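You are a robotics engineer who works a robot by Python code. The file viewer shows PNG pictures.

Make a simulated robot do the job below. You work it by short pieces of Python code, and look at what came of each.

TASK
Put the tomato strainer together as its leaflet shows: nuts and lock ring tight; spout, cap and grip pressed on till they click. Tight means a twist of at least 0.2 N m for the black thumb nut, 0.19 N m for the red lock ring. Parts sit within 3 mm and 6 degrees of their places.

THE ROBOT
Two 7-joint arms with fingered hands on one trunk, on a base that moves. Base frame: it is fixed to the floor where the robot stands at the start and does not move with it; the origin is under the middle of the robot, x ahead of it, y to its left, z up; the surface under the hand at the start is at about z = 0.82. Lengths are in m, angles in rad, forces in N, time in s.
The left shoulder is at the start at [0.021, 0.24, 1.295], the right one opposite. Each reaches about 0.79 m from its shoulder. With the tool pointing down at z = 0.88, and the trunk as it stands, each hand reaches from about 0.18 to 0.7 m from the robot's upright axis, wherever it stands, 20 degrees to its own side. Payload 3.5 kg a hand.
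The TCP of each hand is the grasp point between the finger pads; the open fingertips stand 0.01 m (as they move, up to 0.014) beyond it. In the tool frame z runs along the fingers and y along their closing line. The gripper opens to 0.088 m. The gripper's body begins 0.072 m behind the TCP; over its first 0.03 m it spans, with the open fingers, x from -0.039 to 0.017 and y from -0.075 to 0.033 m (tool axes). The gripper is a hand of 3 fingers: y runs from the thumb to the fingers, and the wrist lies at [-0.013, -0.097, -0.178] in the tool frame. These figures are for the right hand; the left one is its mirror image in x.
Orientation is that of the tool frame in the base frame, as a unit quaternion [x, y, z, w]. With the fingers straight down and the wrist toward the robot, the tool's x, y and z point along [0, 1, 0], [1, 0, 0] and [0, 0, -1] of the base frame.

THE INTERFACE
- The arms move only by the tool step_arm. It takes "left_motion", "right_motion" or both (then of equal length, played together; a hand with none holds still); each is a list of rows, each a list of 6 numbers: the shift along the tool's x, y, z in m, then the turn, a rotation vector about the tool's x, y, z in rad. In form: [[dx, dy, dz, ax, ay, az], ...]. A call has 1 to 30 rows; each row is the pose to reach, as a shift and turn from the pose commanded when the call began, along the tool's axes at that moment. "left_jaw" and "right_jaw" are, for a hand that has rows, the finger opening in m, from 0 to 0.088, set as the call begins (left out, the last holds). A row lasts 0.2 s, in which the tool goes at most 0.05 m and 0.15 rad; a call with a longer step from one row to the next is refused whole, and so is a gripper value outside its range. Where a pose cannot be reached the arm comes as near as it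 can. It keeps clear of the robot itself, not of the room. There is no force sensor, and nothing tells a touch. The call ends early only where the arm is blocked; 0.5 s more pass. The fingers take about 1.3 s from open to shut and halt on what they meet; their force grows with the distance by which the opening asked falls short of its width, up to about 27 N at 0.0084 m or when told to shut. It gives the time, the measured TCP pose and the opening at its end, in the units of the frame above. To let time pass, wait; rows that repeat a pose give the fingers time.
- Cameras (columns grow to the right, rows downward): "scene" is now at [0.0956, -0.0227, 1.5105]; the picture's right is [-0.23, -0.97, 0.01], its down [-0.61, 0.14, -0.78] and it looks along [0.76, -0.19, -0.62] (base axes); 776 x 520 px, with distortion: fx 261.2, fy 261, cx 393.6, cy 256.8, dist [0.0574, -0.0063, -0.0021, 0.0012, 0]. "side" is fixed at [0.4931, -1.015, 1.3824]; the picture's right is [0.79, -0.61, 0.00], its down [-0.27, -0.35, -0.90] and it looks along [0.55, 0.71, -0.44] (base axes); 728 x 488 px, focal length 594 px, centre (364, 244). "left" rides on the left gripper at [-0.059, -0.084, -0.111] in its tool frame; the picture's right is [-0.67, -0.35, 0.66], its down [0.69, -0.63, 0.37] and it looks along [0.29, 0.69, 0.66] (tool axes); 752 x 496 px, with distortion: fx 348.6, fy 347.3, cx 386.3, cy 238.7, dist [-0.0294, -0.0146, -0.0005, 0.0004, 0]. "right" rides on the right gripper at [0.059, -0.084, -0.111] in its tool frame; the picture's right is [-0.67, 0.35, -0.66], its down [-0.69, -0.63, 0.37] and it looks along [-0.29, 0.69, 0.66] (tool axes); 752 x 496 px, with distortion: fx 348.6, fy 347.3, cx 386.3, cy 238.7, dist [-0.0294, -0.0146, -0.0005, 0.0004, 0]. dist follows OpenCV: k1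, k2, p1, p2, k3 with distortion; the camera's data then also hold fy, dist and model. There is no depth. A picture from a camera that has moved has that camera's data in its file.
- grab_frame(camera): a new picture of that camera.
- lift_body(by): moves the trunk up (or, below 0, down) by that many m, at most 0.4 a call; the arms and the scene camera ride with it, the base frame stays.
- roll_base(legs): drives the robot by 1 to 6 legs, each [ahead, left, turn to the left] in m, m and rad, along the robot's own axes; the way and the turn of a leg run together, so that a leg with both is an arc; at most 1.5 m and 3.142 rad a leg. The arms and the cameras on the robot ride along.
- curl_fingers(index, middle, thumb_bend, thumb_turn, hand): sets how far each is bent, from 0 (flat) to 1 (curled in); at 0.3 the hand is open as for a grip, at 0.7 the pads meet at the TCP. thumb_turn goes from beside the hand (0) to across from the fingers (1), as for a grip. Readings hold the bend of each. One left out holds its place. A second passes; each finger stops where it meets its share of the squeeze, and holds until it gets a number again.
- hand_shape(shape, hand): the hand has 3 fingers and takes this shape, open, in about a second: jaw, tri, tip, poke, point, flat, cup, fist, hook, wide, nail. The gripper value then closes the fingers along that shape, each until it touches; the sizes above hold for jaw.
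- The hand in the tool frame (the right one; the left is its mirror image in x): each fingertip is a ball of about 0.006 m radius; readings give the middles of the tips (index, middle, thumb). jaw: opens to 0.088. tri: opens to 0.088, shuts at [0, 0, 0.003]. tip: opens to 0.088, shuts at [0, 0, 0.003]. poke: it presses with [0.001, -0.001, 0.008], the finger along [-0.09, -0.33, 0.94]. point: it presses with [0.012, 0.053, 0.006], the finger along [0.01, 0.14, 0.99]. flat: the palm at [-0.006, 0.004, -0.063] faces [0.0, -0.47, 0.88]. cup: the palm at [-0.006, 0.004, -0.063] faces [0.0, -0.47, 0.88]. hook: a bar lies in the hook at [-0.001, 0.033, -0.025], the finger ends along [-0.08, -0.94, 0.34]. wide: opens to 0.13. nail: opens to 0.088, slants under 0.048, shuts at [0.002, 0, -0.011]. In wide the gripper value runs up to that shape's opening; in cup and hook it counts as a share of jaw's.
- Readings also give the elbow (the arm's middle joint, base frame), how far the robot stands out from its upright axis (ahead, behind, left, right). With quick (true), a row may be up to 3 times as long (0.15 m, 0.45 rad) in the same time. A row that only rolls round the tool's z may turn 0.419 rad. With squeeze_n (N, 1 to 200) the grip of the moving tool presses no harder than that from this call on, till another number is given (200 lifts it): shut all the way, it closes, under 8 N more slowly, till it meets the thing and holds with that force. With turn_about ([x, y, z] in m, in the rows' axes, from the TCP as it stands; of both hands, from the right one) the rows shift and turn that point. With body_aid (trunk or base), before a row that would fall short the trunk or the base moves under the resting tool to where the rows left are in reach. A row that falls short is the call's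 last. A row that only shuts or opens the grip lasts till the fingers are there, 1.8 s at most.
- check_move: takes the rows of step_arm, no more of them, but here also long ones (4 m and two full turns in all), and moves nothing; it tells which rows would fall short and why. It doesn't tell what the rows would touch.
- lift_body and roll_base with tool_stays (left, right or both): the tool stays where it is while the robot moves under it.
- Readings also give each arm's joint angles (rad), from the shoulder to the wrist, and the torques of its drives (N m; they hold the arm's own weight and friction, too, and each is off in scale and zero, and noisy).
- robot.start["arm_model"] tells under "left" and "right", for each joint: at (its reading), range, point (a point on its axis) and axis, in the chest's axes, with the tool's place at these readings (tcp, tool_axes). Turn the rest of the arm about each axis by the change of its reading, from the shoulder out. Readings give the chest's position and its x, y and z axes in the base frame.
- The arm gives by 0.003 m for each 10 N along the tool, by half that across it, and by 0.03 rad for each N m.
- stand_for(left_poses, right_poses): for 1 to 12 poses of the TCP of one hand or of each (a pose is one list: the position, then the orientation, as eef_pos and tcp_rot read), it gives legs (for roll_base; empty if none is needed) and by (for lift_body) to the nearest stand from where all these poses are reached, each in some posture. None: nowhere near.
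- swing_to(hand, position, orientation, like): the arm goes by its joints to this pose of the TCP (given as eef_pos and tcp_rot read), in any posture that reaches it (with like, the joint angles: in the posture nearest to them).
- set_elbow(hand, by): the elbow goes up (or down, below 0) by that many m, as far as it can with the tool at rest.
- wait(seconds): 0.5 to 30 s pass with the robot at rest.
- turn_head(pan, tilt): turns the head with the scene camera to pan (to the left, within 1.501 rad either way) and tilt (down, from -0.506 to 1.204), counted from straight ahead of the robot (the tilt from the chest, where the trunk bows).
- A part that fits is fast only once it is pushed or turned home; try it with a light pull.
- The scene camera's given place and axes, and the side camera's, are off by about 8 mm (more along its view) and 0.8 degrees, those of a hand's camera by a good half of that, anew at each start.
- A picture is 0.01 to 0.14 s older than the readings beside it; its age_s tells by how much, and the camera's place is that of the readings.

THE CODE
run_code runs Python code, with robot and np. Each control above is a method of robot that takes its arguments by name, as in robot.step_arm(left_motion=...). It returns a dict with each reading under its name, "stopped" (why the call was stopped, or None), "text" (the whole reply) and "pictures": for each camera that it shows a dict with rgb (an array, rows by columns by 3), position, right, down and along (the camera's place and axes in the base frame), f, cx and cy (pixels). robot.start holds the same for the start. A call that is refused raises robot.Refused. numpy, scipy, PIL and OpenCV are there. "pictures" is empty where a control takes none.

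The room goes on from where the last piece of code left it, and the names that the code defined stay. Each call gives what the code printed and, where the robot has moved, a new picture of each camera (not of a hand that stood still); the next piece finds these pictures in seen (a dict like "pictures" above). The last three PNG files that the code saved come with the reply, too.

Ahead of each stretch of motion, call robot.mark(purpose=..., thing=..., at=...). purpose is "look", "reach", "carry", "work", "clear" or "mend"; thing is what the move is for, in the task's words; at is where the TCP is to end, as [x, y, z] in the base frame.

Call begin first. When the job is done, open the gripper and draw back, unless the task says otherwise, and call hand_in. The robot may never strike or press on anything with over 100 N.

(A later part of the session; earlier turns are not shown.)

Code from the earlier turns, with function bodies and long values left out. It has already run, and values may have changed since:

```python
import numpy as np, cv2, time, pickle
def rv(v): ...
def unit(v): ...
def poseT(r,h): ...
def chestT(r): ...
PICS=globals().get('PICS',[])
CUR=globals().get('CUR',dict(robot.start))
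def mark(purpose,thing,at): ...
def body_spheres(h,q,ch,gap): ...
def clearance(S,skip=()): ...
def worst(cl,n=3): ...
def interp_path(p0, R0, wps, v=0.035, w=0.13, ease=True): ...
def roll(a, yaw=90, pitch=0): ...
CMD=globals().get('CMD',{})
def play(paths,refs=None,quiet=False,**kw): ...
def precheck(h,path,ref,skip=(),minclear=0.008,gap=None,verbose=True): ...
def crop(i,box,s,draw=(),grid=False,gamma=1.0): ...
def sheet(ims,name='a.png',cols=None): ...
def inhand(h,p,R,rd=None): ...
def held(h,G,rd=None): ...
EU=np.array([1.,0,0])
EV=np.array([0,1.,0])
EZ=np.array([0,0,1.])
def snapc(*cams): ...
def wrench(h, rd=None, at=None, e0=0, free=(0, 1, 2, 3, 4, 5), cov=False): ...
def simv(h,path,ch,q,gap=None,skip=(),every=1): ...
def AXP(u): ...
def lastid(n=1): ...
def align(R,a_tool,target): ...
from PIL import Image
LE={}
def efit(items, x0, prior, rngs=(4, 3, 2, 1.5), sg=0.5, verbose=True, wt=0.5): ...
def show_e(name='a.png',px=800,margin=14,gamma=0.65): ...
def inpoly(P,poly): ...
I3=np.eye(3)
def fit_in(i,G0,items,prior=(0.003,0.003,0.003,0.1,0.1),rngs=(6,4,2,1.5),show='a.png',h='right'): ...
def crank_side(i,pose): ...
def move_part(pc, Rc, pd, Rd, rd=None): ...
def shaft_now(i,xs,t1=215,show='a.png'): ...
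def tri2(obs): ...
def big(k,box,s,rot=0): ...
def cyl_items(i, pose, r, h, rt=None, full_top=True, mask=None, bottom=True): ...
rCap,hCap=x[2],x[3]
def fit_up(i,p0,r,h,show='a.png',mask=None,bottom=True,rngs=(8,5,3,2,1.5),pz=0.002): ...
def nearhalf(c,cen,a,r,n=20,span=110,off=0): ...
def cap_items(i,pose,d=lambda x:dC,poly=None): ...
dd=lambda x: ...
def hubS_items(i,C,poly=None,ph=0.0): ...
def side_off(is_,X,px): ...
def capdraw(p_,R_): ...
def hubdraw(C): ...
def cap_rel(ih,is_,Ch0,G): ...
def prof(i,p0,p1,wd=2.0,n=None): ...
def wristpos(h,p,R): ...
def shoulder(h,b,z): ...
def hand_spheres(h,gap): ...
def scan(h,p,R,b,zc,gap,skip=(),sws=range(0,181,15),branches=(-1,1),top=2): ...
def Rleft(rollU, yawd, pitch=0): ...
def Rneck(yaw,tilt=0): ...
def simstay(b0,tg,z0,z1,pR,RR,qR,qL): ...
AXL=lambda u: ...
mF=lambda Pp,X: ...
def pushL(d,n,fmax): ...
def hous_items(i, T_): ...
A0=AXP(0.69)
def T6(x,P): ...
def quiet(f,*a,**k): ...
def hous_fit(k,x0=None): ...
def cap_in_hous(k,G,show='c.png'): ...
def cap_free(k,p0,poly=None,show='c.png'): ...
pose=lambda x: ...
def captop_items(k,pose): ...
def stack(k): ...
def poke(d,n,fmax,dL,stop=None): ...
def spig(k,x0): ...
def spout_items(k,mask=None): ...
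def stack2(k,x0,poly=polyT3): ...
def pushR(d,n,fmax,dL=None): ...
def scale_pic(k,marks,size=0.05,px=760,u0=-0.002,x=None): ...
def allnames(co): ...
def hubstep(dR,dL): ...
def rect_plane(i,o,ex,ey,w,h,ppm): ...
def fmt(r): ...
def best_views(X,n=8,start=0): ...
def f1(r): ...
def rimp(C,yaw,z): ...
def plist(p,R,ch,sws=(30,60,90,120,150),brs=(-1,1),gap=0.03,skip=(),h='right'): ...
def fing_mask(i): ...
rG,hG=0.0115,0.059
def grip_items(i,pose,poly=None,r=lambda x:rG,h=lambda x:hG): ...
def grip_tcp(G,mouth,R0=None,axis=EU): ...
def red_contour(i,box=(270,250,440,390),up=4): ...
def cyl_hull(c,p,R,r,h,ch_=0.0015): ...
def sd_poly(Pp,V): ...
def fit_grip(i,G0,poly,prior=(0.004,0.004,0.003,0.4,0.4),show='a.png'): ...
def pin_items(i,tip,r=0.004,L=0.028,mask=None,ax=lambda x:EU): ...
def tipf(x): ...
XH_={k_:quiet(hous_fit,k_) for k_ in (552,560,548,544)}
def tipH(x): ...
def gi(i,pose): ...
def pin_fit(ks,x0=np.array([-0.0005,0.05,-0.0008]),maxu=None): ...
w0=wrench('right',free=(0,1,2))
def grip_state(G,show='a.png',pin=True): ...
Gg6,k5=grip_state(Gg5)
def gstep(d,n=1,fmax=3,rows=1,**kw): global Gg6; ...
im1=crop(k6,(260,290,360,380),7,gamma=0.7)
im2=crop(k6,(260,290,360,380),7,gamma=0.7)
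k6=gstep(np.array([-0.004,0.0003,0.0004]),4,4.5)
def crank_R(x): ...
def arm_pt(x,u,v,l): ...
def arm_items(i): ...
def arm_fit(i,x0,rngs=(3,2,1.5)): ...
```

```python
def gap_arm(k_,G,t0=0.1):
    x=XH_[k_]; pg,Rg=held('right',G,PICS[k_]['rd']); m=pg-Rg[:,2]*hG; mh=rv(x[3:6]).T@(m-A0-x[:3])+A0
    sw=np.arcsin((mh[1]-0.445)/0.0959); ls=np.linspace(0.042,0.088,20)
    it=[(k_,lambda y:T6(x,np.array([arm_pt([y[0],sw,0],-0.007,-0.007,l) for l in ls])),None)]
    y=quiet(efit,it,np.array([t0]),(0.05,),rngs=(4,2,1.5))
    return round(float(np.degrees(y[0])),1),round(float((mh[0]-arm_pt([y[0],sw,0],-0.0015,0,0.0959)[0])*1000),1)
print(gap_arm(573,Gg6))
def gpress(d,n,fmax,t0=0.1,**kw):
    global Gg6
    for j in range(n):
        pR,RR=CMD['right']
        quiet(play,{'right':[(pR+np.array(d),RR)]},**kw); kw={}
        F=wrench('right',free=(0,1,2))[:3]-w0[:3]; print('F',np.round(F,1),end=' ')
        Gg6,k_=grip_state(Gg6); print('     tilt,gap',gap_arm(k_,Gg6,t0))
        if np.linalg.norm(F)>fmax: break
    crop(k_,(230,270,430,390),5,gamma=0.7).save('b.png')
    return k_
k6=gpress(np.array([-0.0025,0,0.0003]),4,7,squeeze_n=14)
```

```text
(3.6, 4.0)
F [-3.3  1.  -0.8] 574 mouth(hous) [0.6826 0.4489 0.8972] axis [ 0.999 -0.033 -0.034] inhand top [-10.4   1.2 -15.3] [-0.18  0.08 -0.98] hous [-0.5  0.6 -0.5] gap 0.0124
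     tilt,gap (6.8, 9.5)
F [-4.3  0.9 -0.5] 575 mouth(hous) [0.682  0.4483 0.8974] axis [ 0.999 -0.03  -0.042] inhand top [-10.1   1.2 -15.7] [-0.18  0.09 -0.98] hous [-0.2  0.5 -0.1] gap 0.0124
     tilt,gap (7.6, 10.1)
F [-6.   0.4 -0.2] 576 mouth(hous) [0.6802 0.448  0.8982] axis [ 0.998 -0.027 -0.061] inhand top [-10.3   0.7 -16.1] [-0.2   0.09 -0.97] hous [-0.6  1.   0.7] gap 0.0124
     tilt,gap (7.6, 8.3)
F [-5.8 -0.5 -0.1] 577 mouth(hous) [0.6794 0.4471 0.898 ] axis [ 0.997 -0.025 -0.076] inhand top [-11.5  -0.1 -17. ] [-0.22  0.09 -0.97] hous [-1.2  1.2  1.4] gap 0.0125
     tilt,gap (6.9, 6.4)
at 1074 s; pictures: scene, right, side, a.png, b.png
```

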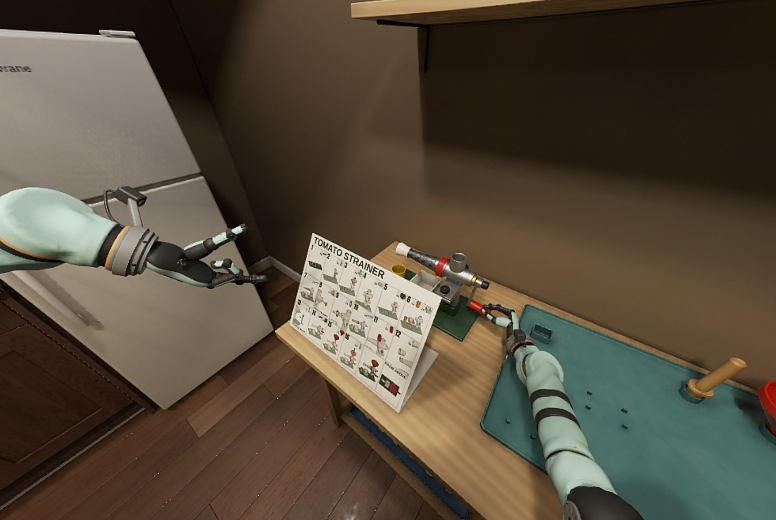

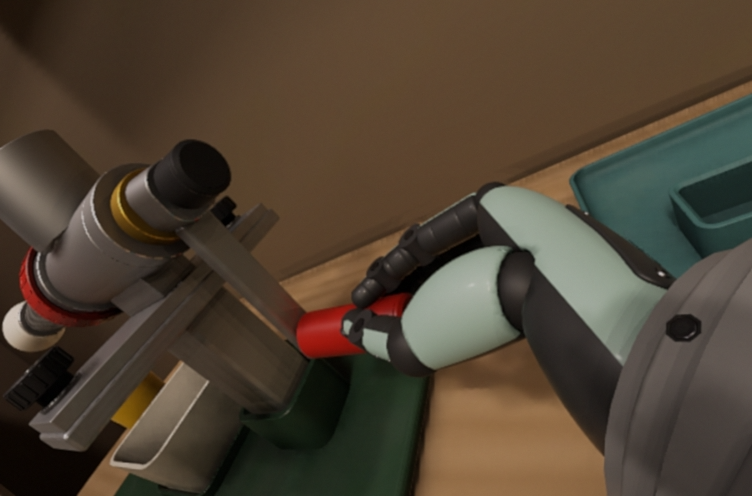

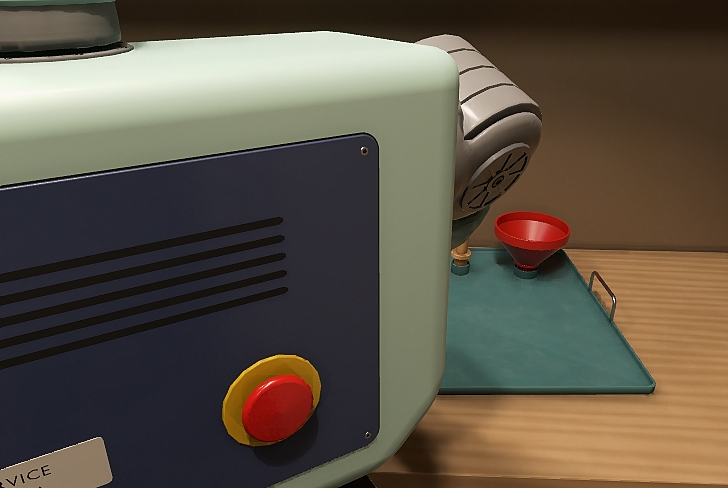

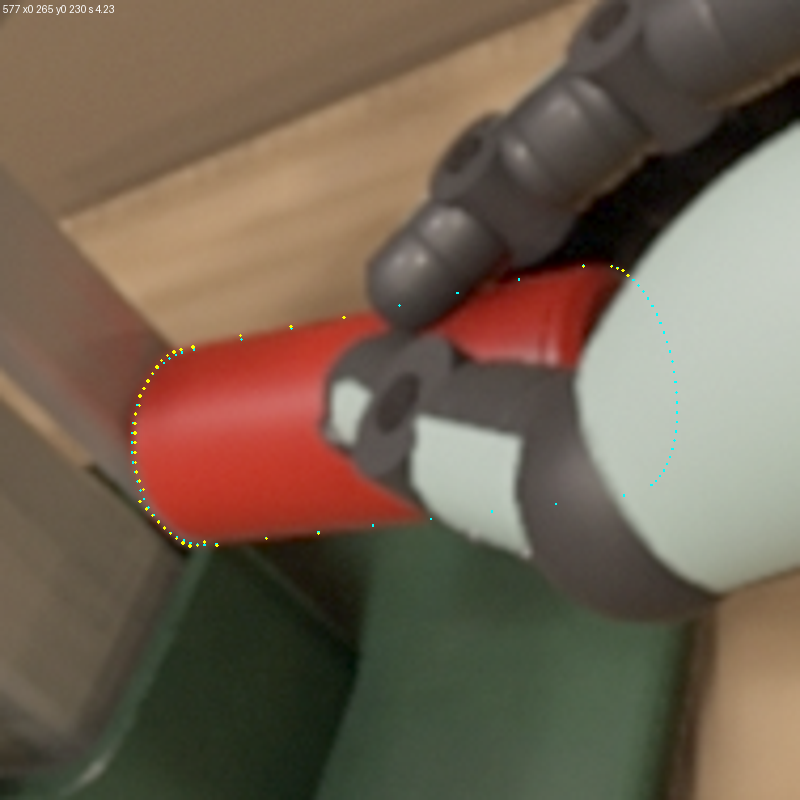

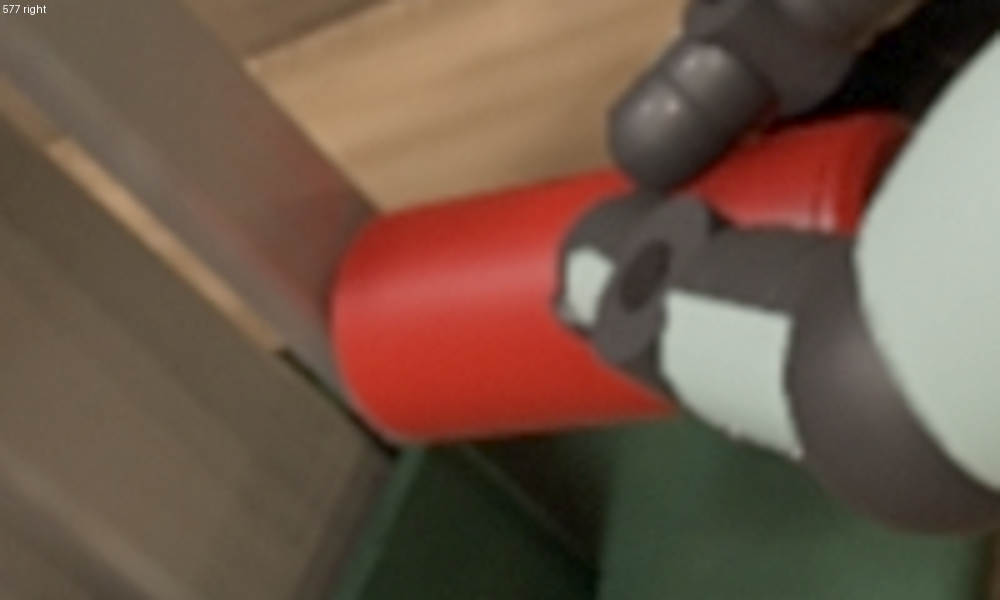

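```python
pR,RR=CMD['right']; p1=pR+np.array([0.004,0,0.0])
mark('mend','red grip',p1)
quiet(play,{'right':[(p1,RR)]})
print('F',np.round(wrench('right',free=(0,1,2))[:3]-w0[:3],1))
quiet(play,{'right':[(p1,RR)]*3},right_jaw=0.046)
print('F',np.round(wrench('right',free=(0,1,2))[:3]-w0[:3],1))
print(worst(clearance(body_spheres('right',np.array(CUR['right_joint angles']),chestT(CUR),0.046),('pin','karm'))))
polyO=[(402,316),(415,290),(460,250),(460,420),(318,420),(318,352),(335,346),(388,338)]
def gio(i,pose): return cyl_items(i,pose,lambda x:rG,lambda x:hG,full_top=False,mask=lambda uv,X:~inpoly(uv,polyO))
quiet(snapc,'right'); k7=lastid(1)
Gg7=fit_in(k7,Gg6,gio,prior=(0.004,0.004,0.004,0.1,0.1),rngs=(8,5,3,2,1.5))
XH_[k7]=quiet(hous_fit,k7); print(gap_arm(k7,Gg7))
```

```text
F [-2.9 -0.7  0.2]
F [-0.5  0.1 -0.2]
handleL/palm 12 tray/wrist 44 table/wrist 51
efit [ 0.0016  0.0017 -0.0012 -0.0681 -0.0265] sd [ 1.6   2.41  2.2  26.68 32.69] n 22 med 0.29
in hand [-0.01    0.0016 -0.0182] [-0.173  0.152 -0.973] world [0.7376 0.4482 0.897 ] axis [ 0.999  0.035 -0.033]
(5.8, 3.9)
at 1076 s; pictures: scene, right, side, a.png
```

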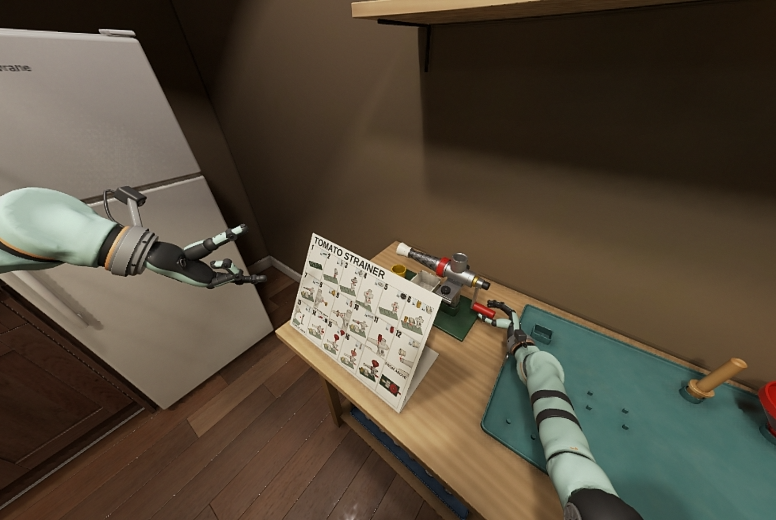

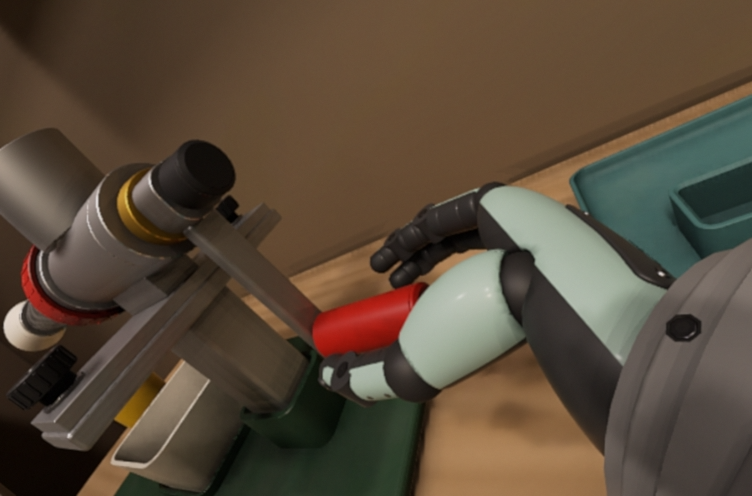

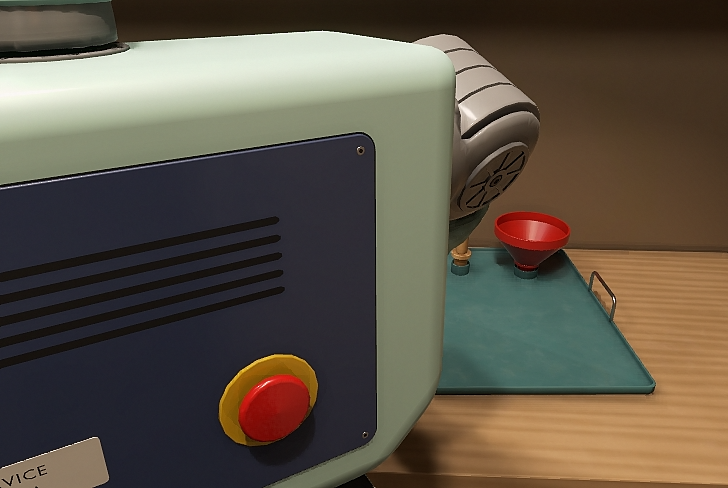

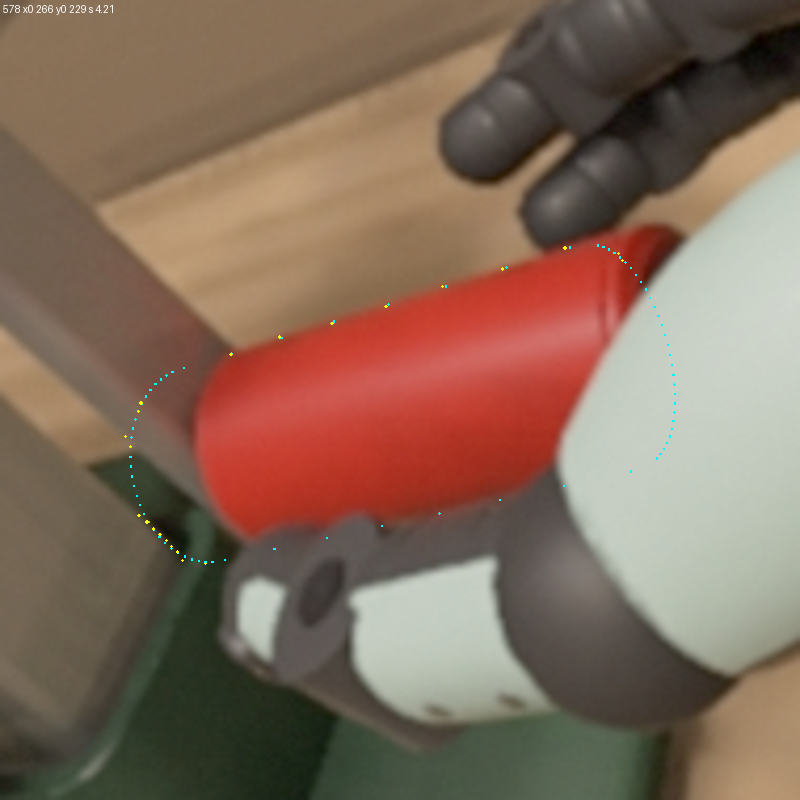

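```python
rd_=PICS[k7]['rd']; x=XH_[k7]
top0=T6(x,np.array([[0.6915+0.059,0.449,0.8945]]))[0]
G0_=inhand('right',top0,align(I3,EZ,EU),rd_)
polyO=[(401,338),(412,314),(428,288),(460,250),(460,420),(322,420),(322,357),(335,351),(388,346)]
Gg7=fit_in(k7,G0_,gio,prior=(0.003,0.003,0.003,0.05,0.05),rngs=(6,4,3,2,1.5))
pg,Rg=held('right',Gg7,rd_); m=pg-Rg[:,2]*hG; print('mouth hous',np.round(rv(x[3:6]).T@(m-A0-x[:3])+A0,4),gap_arm(k7,Gg7,0.0))
scale_pic(k7,[(2.7,0.0115,'red'),(6.1+hCap*1000,0.0085,'cyan'),(-11.1,0.0155,'blue')],px=750,size=0.07,u0=0.002).save('b.png')
```

```text
efit [ 0.0017 -0.0027  0.0021 -0.0226  0.0281] sd [ 1.13  1.68  1.63 24.56 19.45] n 33 med 0.20
in hand [-0.0118  0.0028 -0.0282] [-0.168  0.139 -0.976] world [0.7478 0.4482 0.8966] axis [ 0.999  0.023 -0.028]
mouth hous [0.6889 0.4454 0.8977] (-1.4, 2.0)
at 1076 s; pictures: a.png, b.png
```

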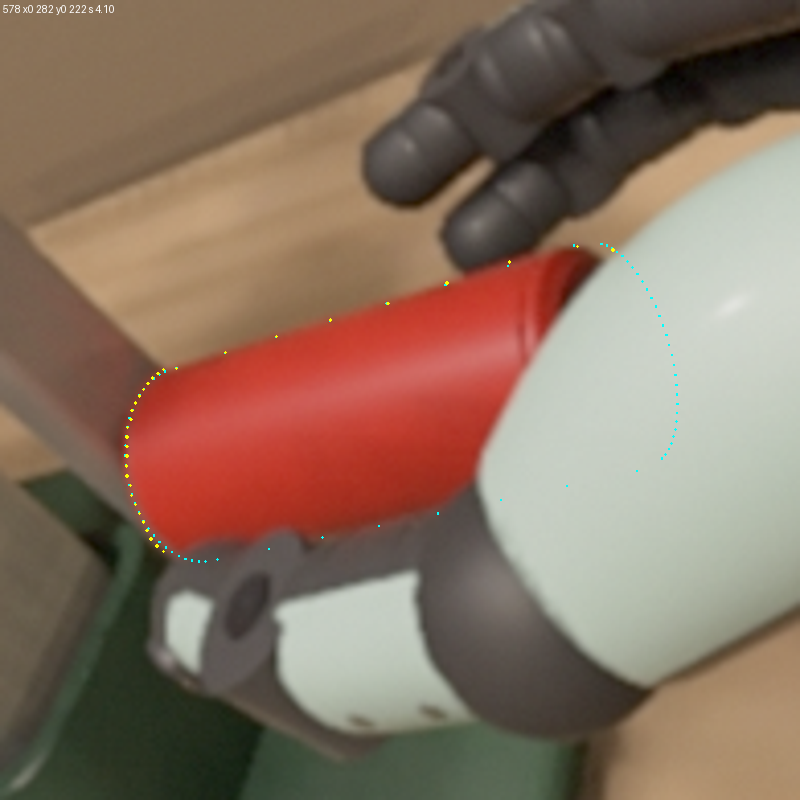

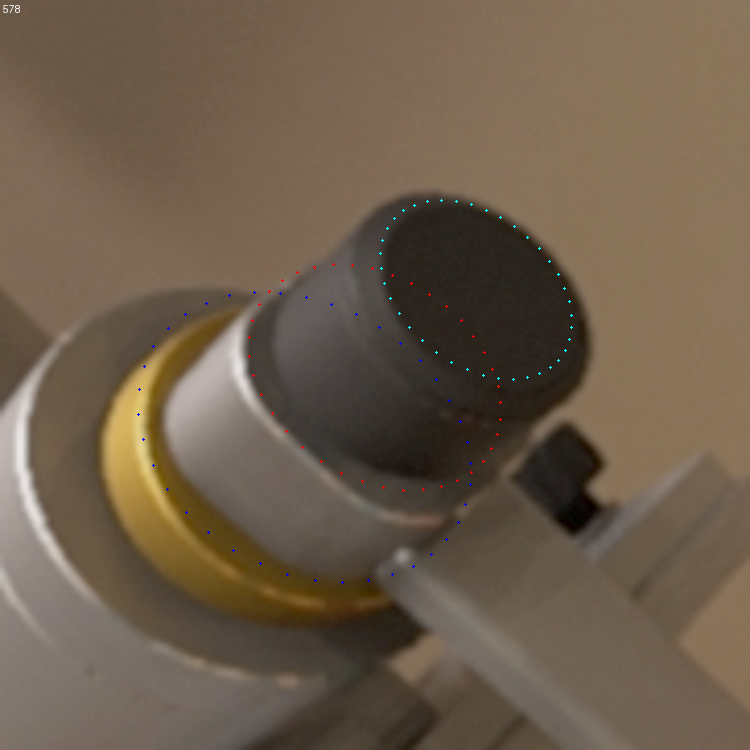

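```python
AW={'uf':-0.0015,'ub':-0.0070,'hw':0.0085}
def crank_model(i,xc,aw,pin=False,grip=None,gmask=None):
    # xc(x)->(tilt,swing,dU); grip(x)->(gap,ry,rz)
    xh=XH_[i]; c=PICS[i]; W=lambda P:T6(xh,np.atleast_2d(P))
    l1=np.linspace(0.035,0.076,14); l2=np.linspace(0.04,0.088,16)
    it=[(i,lambda x:W([arm_pt(xc(x),aw(x)[0],aw(x)[2],l) for l in l1]),None),(i,lambda x:W([arm_pt(xc(x),aw(x)[1],-aw(x)[2],l) for l in l2]),None)]
    ax=lambda x:rv(xh[3:6])@crank_R(xc(x))@EU
    if pin:
        it+=pin_items(i,lambda x:W(arm_pt(xc(x),0.0295,0,0.0957))[0],L=0.02,ax=ax,mask=(lambda uv,X:uv[:,0]<297) if i>=561 else None)
    if grip is not None:
        def pose(x):
            g=grip(x); a=unit(ax(x)+np.array([0,g[1],g[2]])); m=W(arm_pt(xc(x),-0.0015+g[0],0,0.0957))[0]
            return m+a*hG,align(I3,EZ,a)
        it+=cyl_items(i,pose,lambda x:rG,lambda x:hG,full_top=False,mask=lambda uv,X:~inpoly(uv,gmask))
    return it
awf=lambda x:(AW['uf']+x[3],AW['ub']+x[4],AW['hw']+x[5])
it=sum([crank_model(k_,lambda x:x[:3],awf,pin=True) for k_ in (552,560,561)],[])
xa_=efit(it,np.array([0,0.053,0,0,0,0.]),(0.02,0.02,0.001,0.001,0.002,0.002),rngs=(4,3,2,1.5)); show_e('a.png',px=520)
```

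```text
efit [-0.0033  0.0529 -0.0005 -0.0005 -0.0008 -0.0007] sd [9.58 2.34 0.67 0.77 1.1  0.42] n 148 med 0.42
at 1076 s; pictures: a.png
```

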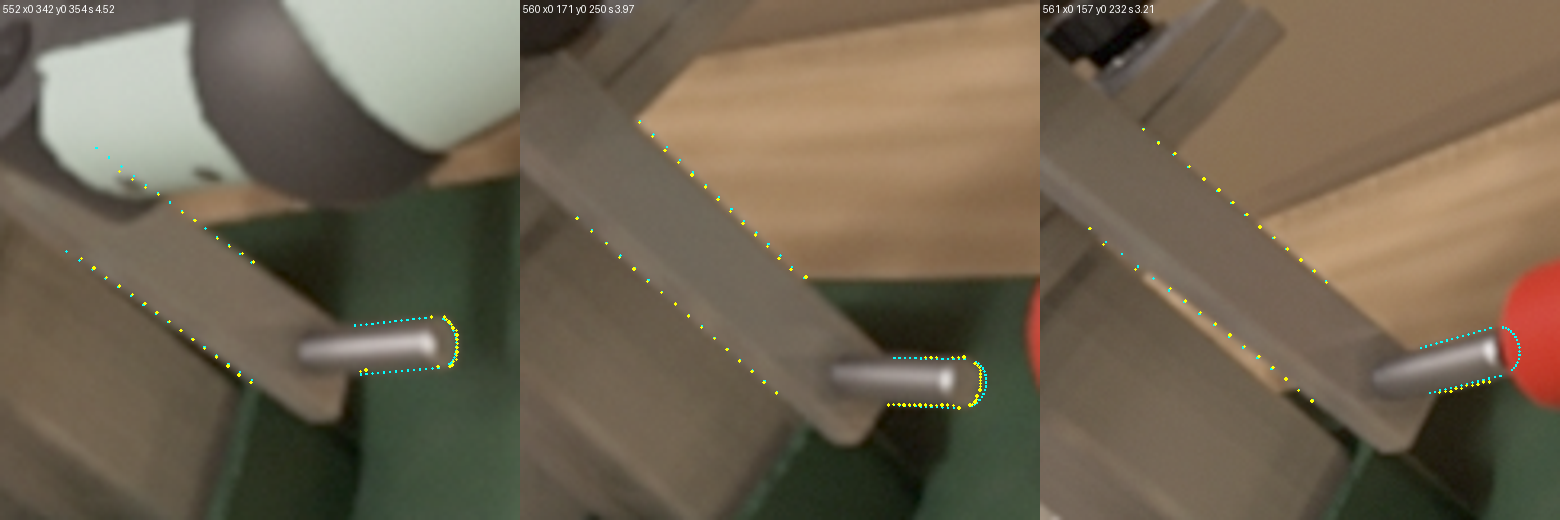

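```python
AWc=(AW['uf']+xa_[3],AW['ub']+xa_[4],AW['hw']+xa_[5]); print(AWc)
def joint_grip(k_,x0,poly,rngs=(5,3,2,1.5,1.5),verbose=True):
    if k_ not in XH_: XH_[k_]=quiet(hous_fit,k_)
    it=crank_model(k_,lambda x:(x[0],x[1],-0.0005),lambda x:AWc,grip=lambda x:x[2:5],gmask=poly)
    x=quiet(efit,it,np.array(x0,float),(0.05,0.03,0.005,0.03,0.03),rngs=rngs)
    if verbose: print(k_,'tilt %.1f swing %.1f gap %.1f rel %.3f %.3f'%(np.degrees(x[0]),np.degrees(x[1]),x[2]*1000,x[3],x[4]))
    return x
polyG4=[(349,348),(338,335),(340,310),(350,300),(350,285),(388,275),(392,297),(412,290),(460,250),(460,420),(365,420),(365,350)]
for k_,t_,g_ in ((567,0.105,0.027),(569,0.105,0.023),(571,0.105,0.017),(572,0.105,0.013),(573,0.105,0.009),(574,0.11,0.008),(575,0.11,0.008),(576,0.11,0.007),(577,0.11,0.006)):
    xj_=joint_grip(k_,[t_,0.04,g_,0,0.05],polyG4)
show_e('b.png',px=700)
xj_=joint_grip(578,[0.01,0.04,0.006,0,0.0],polyO); show_e('a.png',px=700)
```

```text
(np.float64(-0.001962671713176787), np.float64(-0.007849061759339629), np.float64(0.007754538429225715))
567 tilt 3.4 swing 2.3 gap 21.2 rel 0.003 0.053
569 tilt 7.0 swing 3.6 gap 21.2 rel 0.006 0.051
571 tilt 7.8 swing 3.6 gap 15.8 rel 0.014 0.063
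572 tilt 8.7 swing 3.8 gap 13.0 rel 0.024 0.069
573 tilt 8.5 swing 3.5 gap 8.9 rel 0.032 0.074
574 tilt 8.6 swing 3.4 gap 8.2 rel 0.011 0.047
575 tilt 8.0 swing 3.3 gap 6.9 rel 0.030 0.063
576 tilt 8.3 swing 3.3 gap 5.0 rel 0.029 0.054
577 tilt 7.3 swing 2.6 gap 3.3 rel -0.001 0.045
578 tilt -0.4 swing 2.4 gap -0.2 rel 0.006 -0.010
at 1076 s; pictures: b.png, a.png
```

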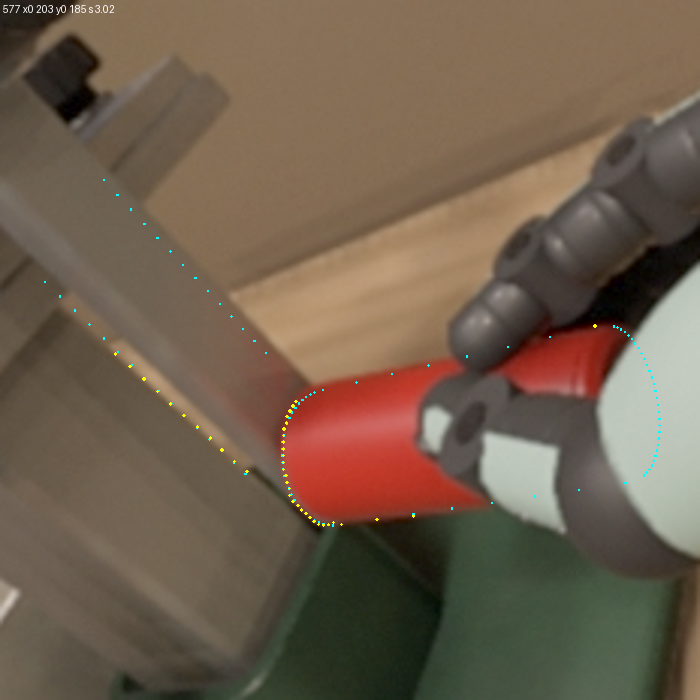

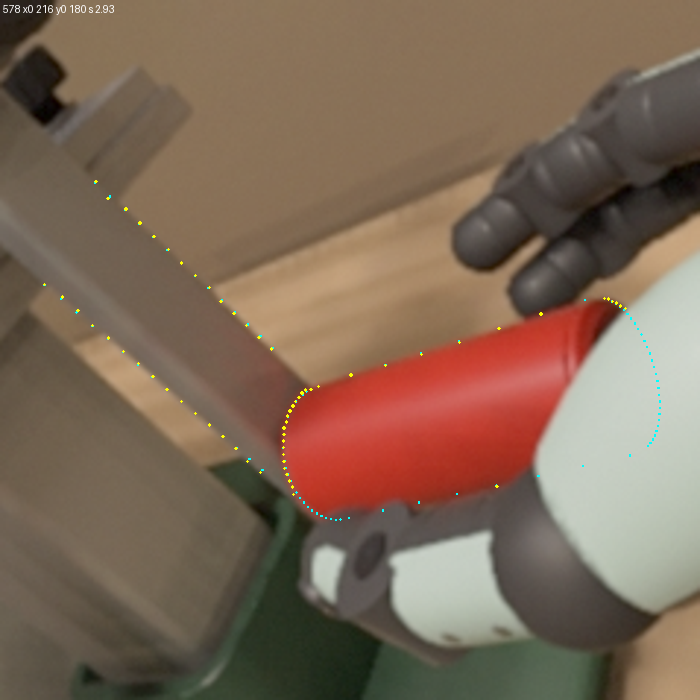

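```python
ims=[]
for k_,m_ in ((567,0.701),(569,0.6975),(572,0.687),(573,0.6825),(574,0.6826),(575,0.682),(576,0.6802),(577,0.6794)):
    t_=0.06; g_=m_-0.684+0.0957*t_-0.002
    xj_=joint_grip(k_,[t_,0.04,g_,0,0.02],polyG4,rngs=(4,3,2,1.5,1.5))
    if k_ in (567,573,575,577):
        show_e('c.png',px=720); ims.append(Image.open('c.png').copy())
sheet(ims,'a.png',2)
```

```text
567 tilt 3.2 swing 2.3 gap 20.7 rel 0.017 0.040
569 tilt 6.8 swing 3.5 gap 20.8 rel 0.015 0.034
572 tilt 3.1 swing 3.5 gap 4.8 rel -0.009 -0.002
573 tilt 3.7 swing 4.2 gap 0.8 rel -0.006 0.004
574 tilt 3.7 swing 3.9 gap 0.6 rel 0.003 0.009
575 tilt 3.7 swing 3.7 gap -0.2 rel 0.001 0.008
576 tilt 4.0 swing 3.3 gap -1.8 rel 0.005 0.011
577 tilt 4.1 swing 2.6 gap -1.7 rel -0.012 0.002
at 1076 s; pictures: c.png, a.png
```

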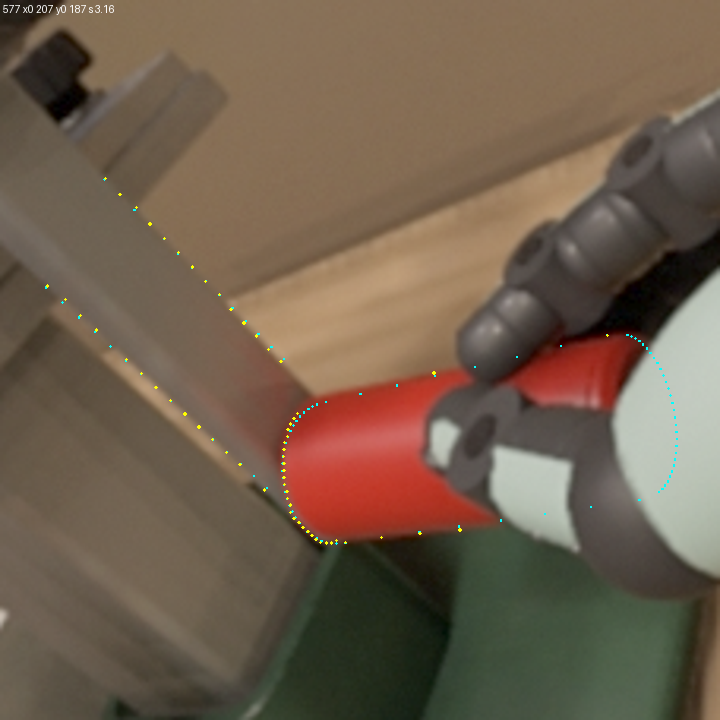

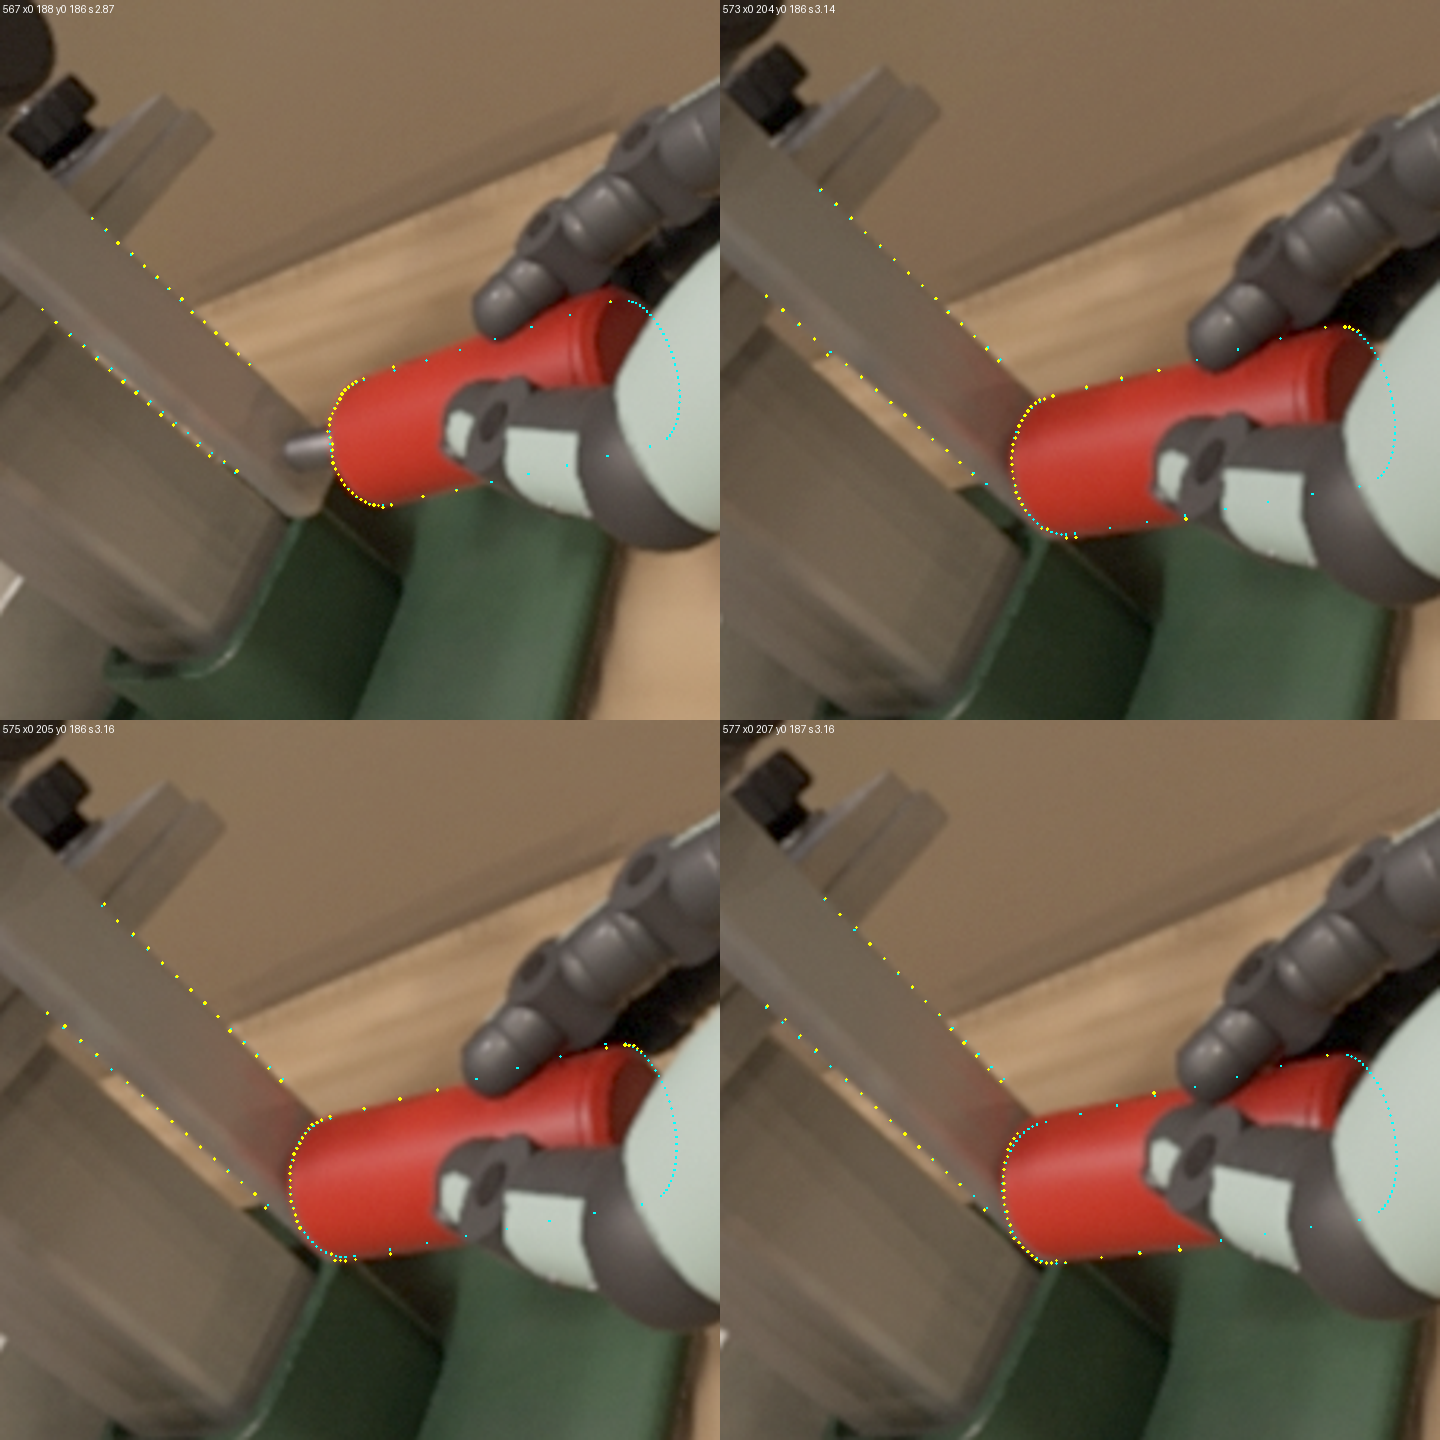

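```python
xj_=joint_grip(578,[0.0,0.04,0.0,0,0.0],polyO)
def grip_pose(k_,x):
    xh=XH_[k_]; xc=(x[0],x[1],-0.0005); a=unit(rv(xh[3:6])@crank_R(xc)@EU+np.array([0,x[3],x[4]]))
    m=T6(xh,arm_pt(xc,-0.0015+x[2],0,0.0957)[None])[0]; return m,a
m_,a_=grip_pose(578,xj_); top_=m_+a_*hG; print(np.round(m_,4),np.round(a_,3),np.round(top_,4))
pm,Rm=poseT(PICS[578]['rd'],'right'); print('tcp',np.round(pm,4),np.round(Rm[:,2],3))
ch=chestT(CUR); qR=np.array(CUR['right_joint angles'])
for tl in (10,14,18):
    Rn=roll(-90+tl,90); pn=top_-EU*0.017-Rn@np.array([-0.0015,0.001,0.003])
    print(tl,np.round(pn,4)); simv('right',[(pn,Rn),(pn+np.array([-0.008,0,-0.003]),Rn),(pn+np.array([0.006,0,0.0]),Rn)],ch,qR,0.03,('pin','karm'),1)
```

```text
578 tilt -0.5 swing 2.3 gap -0.3 rel 0.007 -0.012
[0.6845 0.4504 0.8955] [ 1.     0.01  -0.003] [0.7435 0.4509 0.8953]
tcp [0.7181 0.4491 0.9042] [-0.983  0.113 -0.144]
10 [0.7292 0.4499 0.8973]
0 [0.729 0.45  0.897] e 0.000 [ 0.57  0.11  0.36  0.76  1.89 -0.66 -0.25] m j2 0.51 sw -6 handleL/finger 10 tray/wrist 40
1 [0.721 0.45  0.894] e 0.000 [ 0.6   0.1   0.39  0.71  1.91 -0.66 -0.31] m j2 0.50 sw -6 handleL/finger 7 tray/wrist 37
2 [0.735 0.45  0.897] e 0.000 [ 0.55  0.12  0.36  0.78  1.89 -0.66 -0.24] m j2 0.52 sw -3 handleL/finger 10 tray/wrist 40
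14 [0.729  0.4499 0.8975]
0 [0.729 0.45  0.898] e 0.000 [ 0.54  0.14  0.26  0.84  1.76 -0.58 -0.12] m j2 0.54 sw 0 handleL/finger 15 tray/wrist 53
1 [0.721 0.45  0.895] e 0.000 [ 0.56  0.12  0.28  0.79  1.78 -0.57 -0.17] m j2 0.52 sw 0 handleL/finger 12 tray/wrist 50
2 [0.735 0.45  0.898] e 0.000 [ 0.52  0.15  0.25  0.86  1.76 -0.58 -0.1 ] m j2 0.55 sw 3 handleL/finger 15 tray/wrist 53
18 [0.7289 0.4499 0.8977]
0 [0.729 0.45  0.898] e 0.000 [ 0.51  0.18  0.14  0.91  1.62 -0.5   0.05] m j2 0.58 sw 9 handleL/finger 19 gbase/finger 58
1 [0.721 0.45  0.895] e 0.000 [ 0.54  0.17  0.16  0.86  1.64 -0.5  -0.  ] m j2 0.57 sw 6 handleL/finger 18 gbase/finger 52
2 [0.735 0.45  0.898] e 0.000 [ 0.5   0.19  0.14  0.92  1.62 -0.51  0.06] m j2 0.59 sw 9 handleL/finger 19 gbase/finger 61
at 1076 s; pictures: none, as the robot has not moved
```

```python
Rn=roll(-90+12,90); pn=top_-EU*0.018-Rn@np.array([-0.0008,0.001,0.003])
pR,RR=CMD['right']; pc=pR+(pn-pm); Rc=Rn@Rm.T@RR
mark('reach','red grip',pn)
pa=interp_path(pR,RR,[(pc,Rc)],0.008,0.06); print(len(pa))
precheck('right',pa,CMD['right'],('pin','karm'),0.006,0.04)
play({'right':pa},right_jaw=0.04)
quiet(snapc,'right'); k8=lastid(1)
polyO2=[(400,330),(412,305),(428,280),(460,250),(460,420),(322,420),(322,352),(335,343),(388,336)]
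xj_=joint_grip(k8,xj_,polyO2); show_e('a.png',px=700)
m_,a_=grip_pose(k8,xj_); pm,Rm=poseT(PICS[k8]['rd'],'right'); t_=Rm.T@(m_+a_*hG-pm); at_=Rm.T@a_
print('top',np.round(t_*1000,1),'at tips',np.round((t_+at_*(0.003-t_[2])/at_[2])*1000,1),np.round(at_,3))
w0=wrench('right',free=(0,1,2)); print(np.round(w0,2))
```

```text
4
right n 4 err 0.0000 margin j2 0.45 | q [ 0.55  0.12  0.33  0.79  1.84 -0.63 -0.21] elb [1.005 0.103 1.023] | handleL/finger 10 tray/wrist 42 table/wrist 49 holder/finger 54
right t 1077.3 [0.7303 0.4502 0.894 ] dp [-0.2  0.8 -0. ] dr [-2.  1. -2.] gap 0.0398 elb [1.009 0.101 1.022] q [ 0.55  0.12  0.32  0.81  1.82 -0.62 -0.19] chz 1.268
579 tilt -1.5 swing 1.6 gap -0.7 rel 0.013 -0.027
top [ -3.6  -0.1 -14.9] at tips [ 0.2 -0.3  3. ] [-0.208  0.015 -0.978]
[ 0.72 -0.53 -0.11 -0.01 -0.03  0.02]
at 1077 s; pictures: scene, right, side, a.png
```

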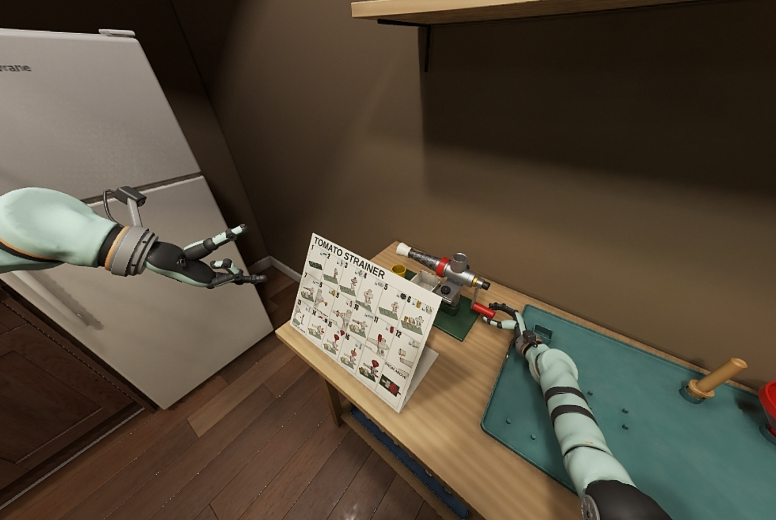

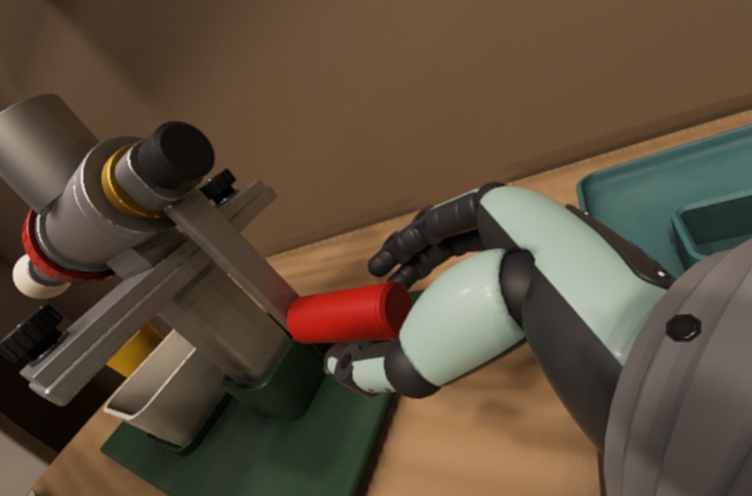

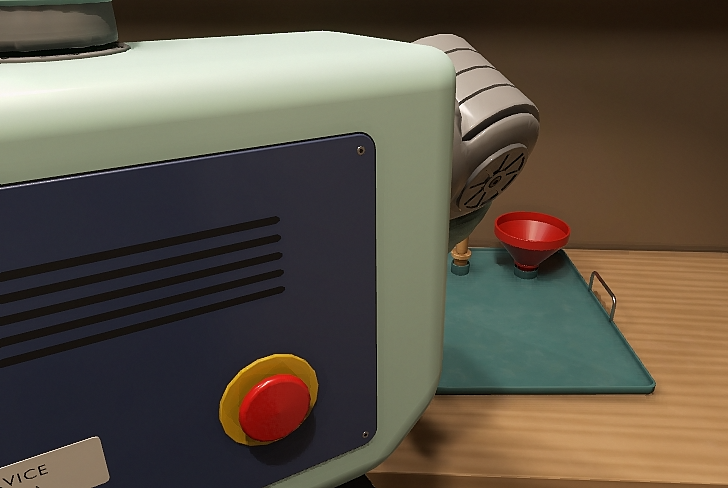

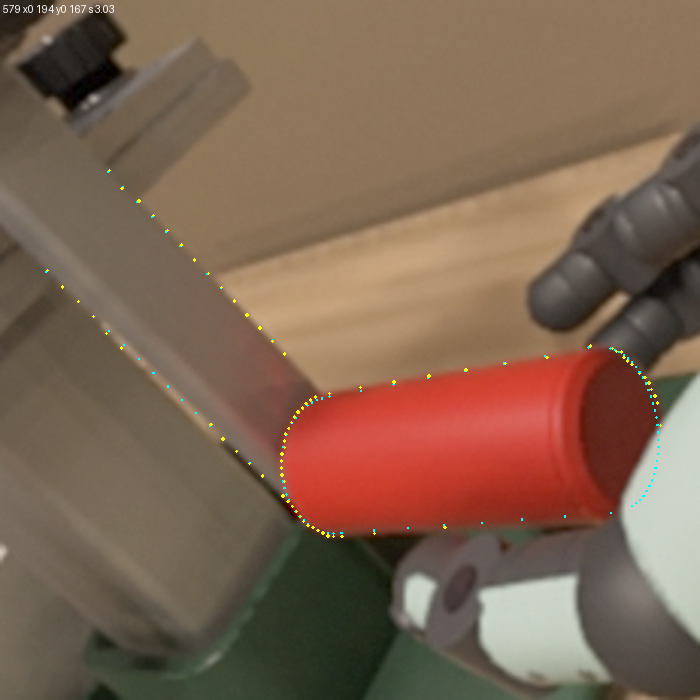

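```python
pR,RR=CMD['right']; p1=pR-EU*0.002+EZ*0.0007
quiet(play,{'right':[(p1,RR)]*5},right_jaw=0.0,squeeze_n=18)
polyG5=[(349,352),(336,338),(340,320),(350,312),(350,275),(388,265),(392,290),(410,294),(460,250),(460,420),(349,420)]
def gp2(d,n,fmax,dt=0.0,**kw):
    global xj_
    for j in range(n):
        if d is not None:
            pR,RR=CMD['right']; quiet(play,{'right':[(pR+np.array(d),RR)]},**kw); kw={}
        F=wrench('right',free=(0,1,2))[:3]-w0[:3]; print('F',np.round(F,1),'gap',CUR['right_finger_gap'],end=' | ')
        quiet(snapc,'right'); k_=lastid(1); XH_[k_]=quiet(hous_fit,k_)
        best=None
        for t_ in sorted({0,dt*0.5,dt}):
            x0=xj_.copy(); x0[0]+=t_; x_=joint_grip(k_,x0,polyG5,rngs=(4,3,2,1.5,1.5),verbose=False)
            sc=len(LE['r']) if 'r' in LE else 0
            if best is None or sc>best[0]: best=(sc,x_)
        xj_=joint_grip(k_,best[1],polyG5,rngs=(1.5,1.5))
        if np.linalg.norm(F)>fmax: break
    show_e('a.png',px=700); return k_
print({k_:type(v_) for k_,v_ in LE.items()})
k9=gp2(None,1,5)
```

```text
{'items': <class 'list'>, 'E': <class 'list'>, 'x': <class 'numpy.ndarray'>}
F [-0.2 -0.2  0.2] gap 0.0164 | 580 tilt 0.4 swing 1.0 gap -0.3 rel 0.042 -0.009
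at 1079 s; pictures: scene, right, side, a.png
```

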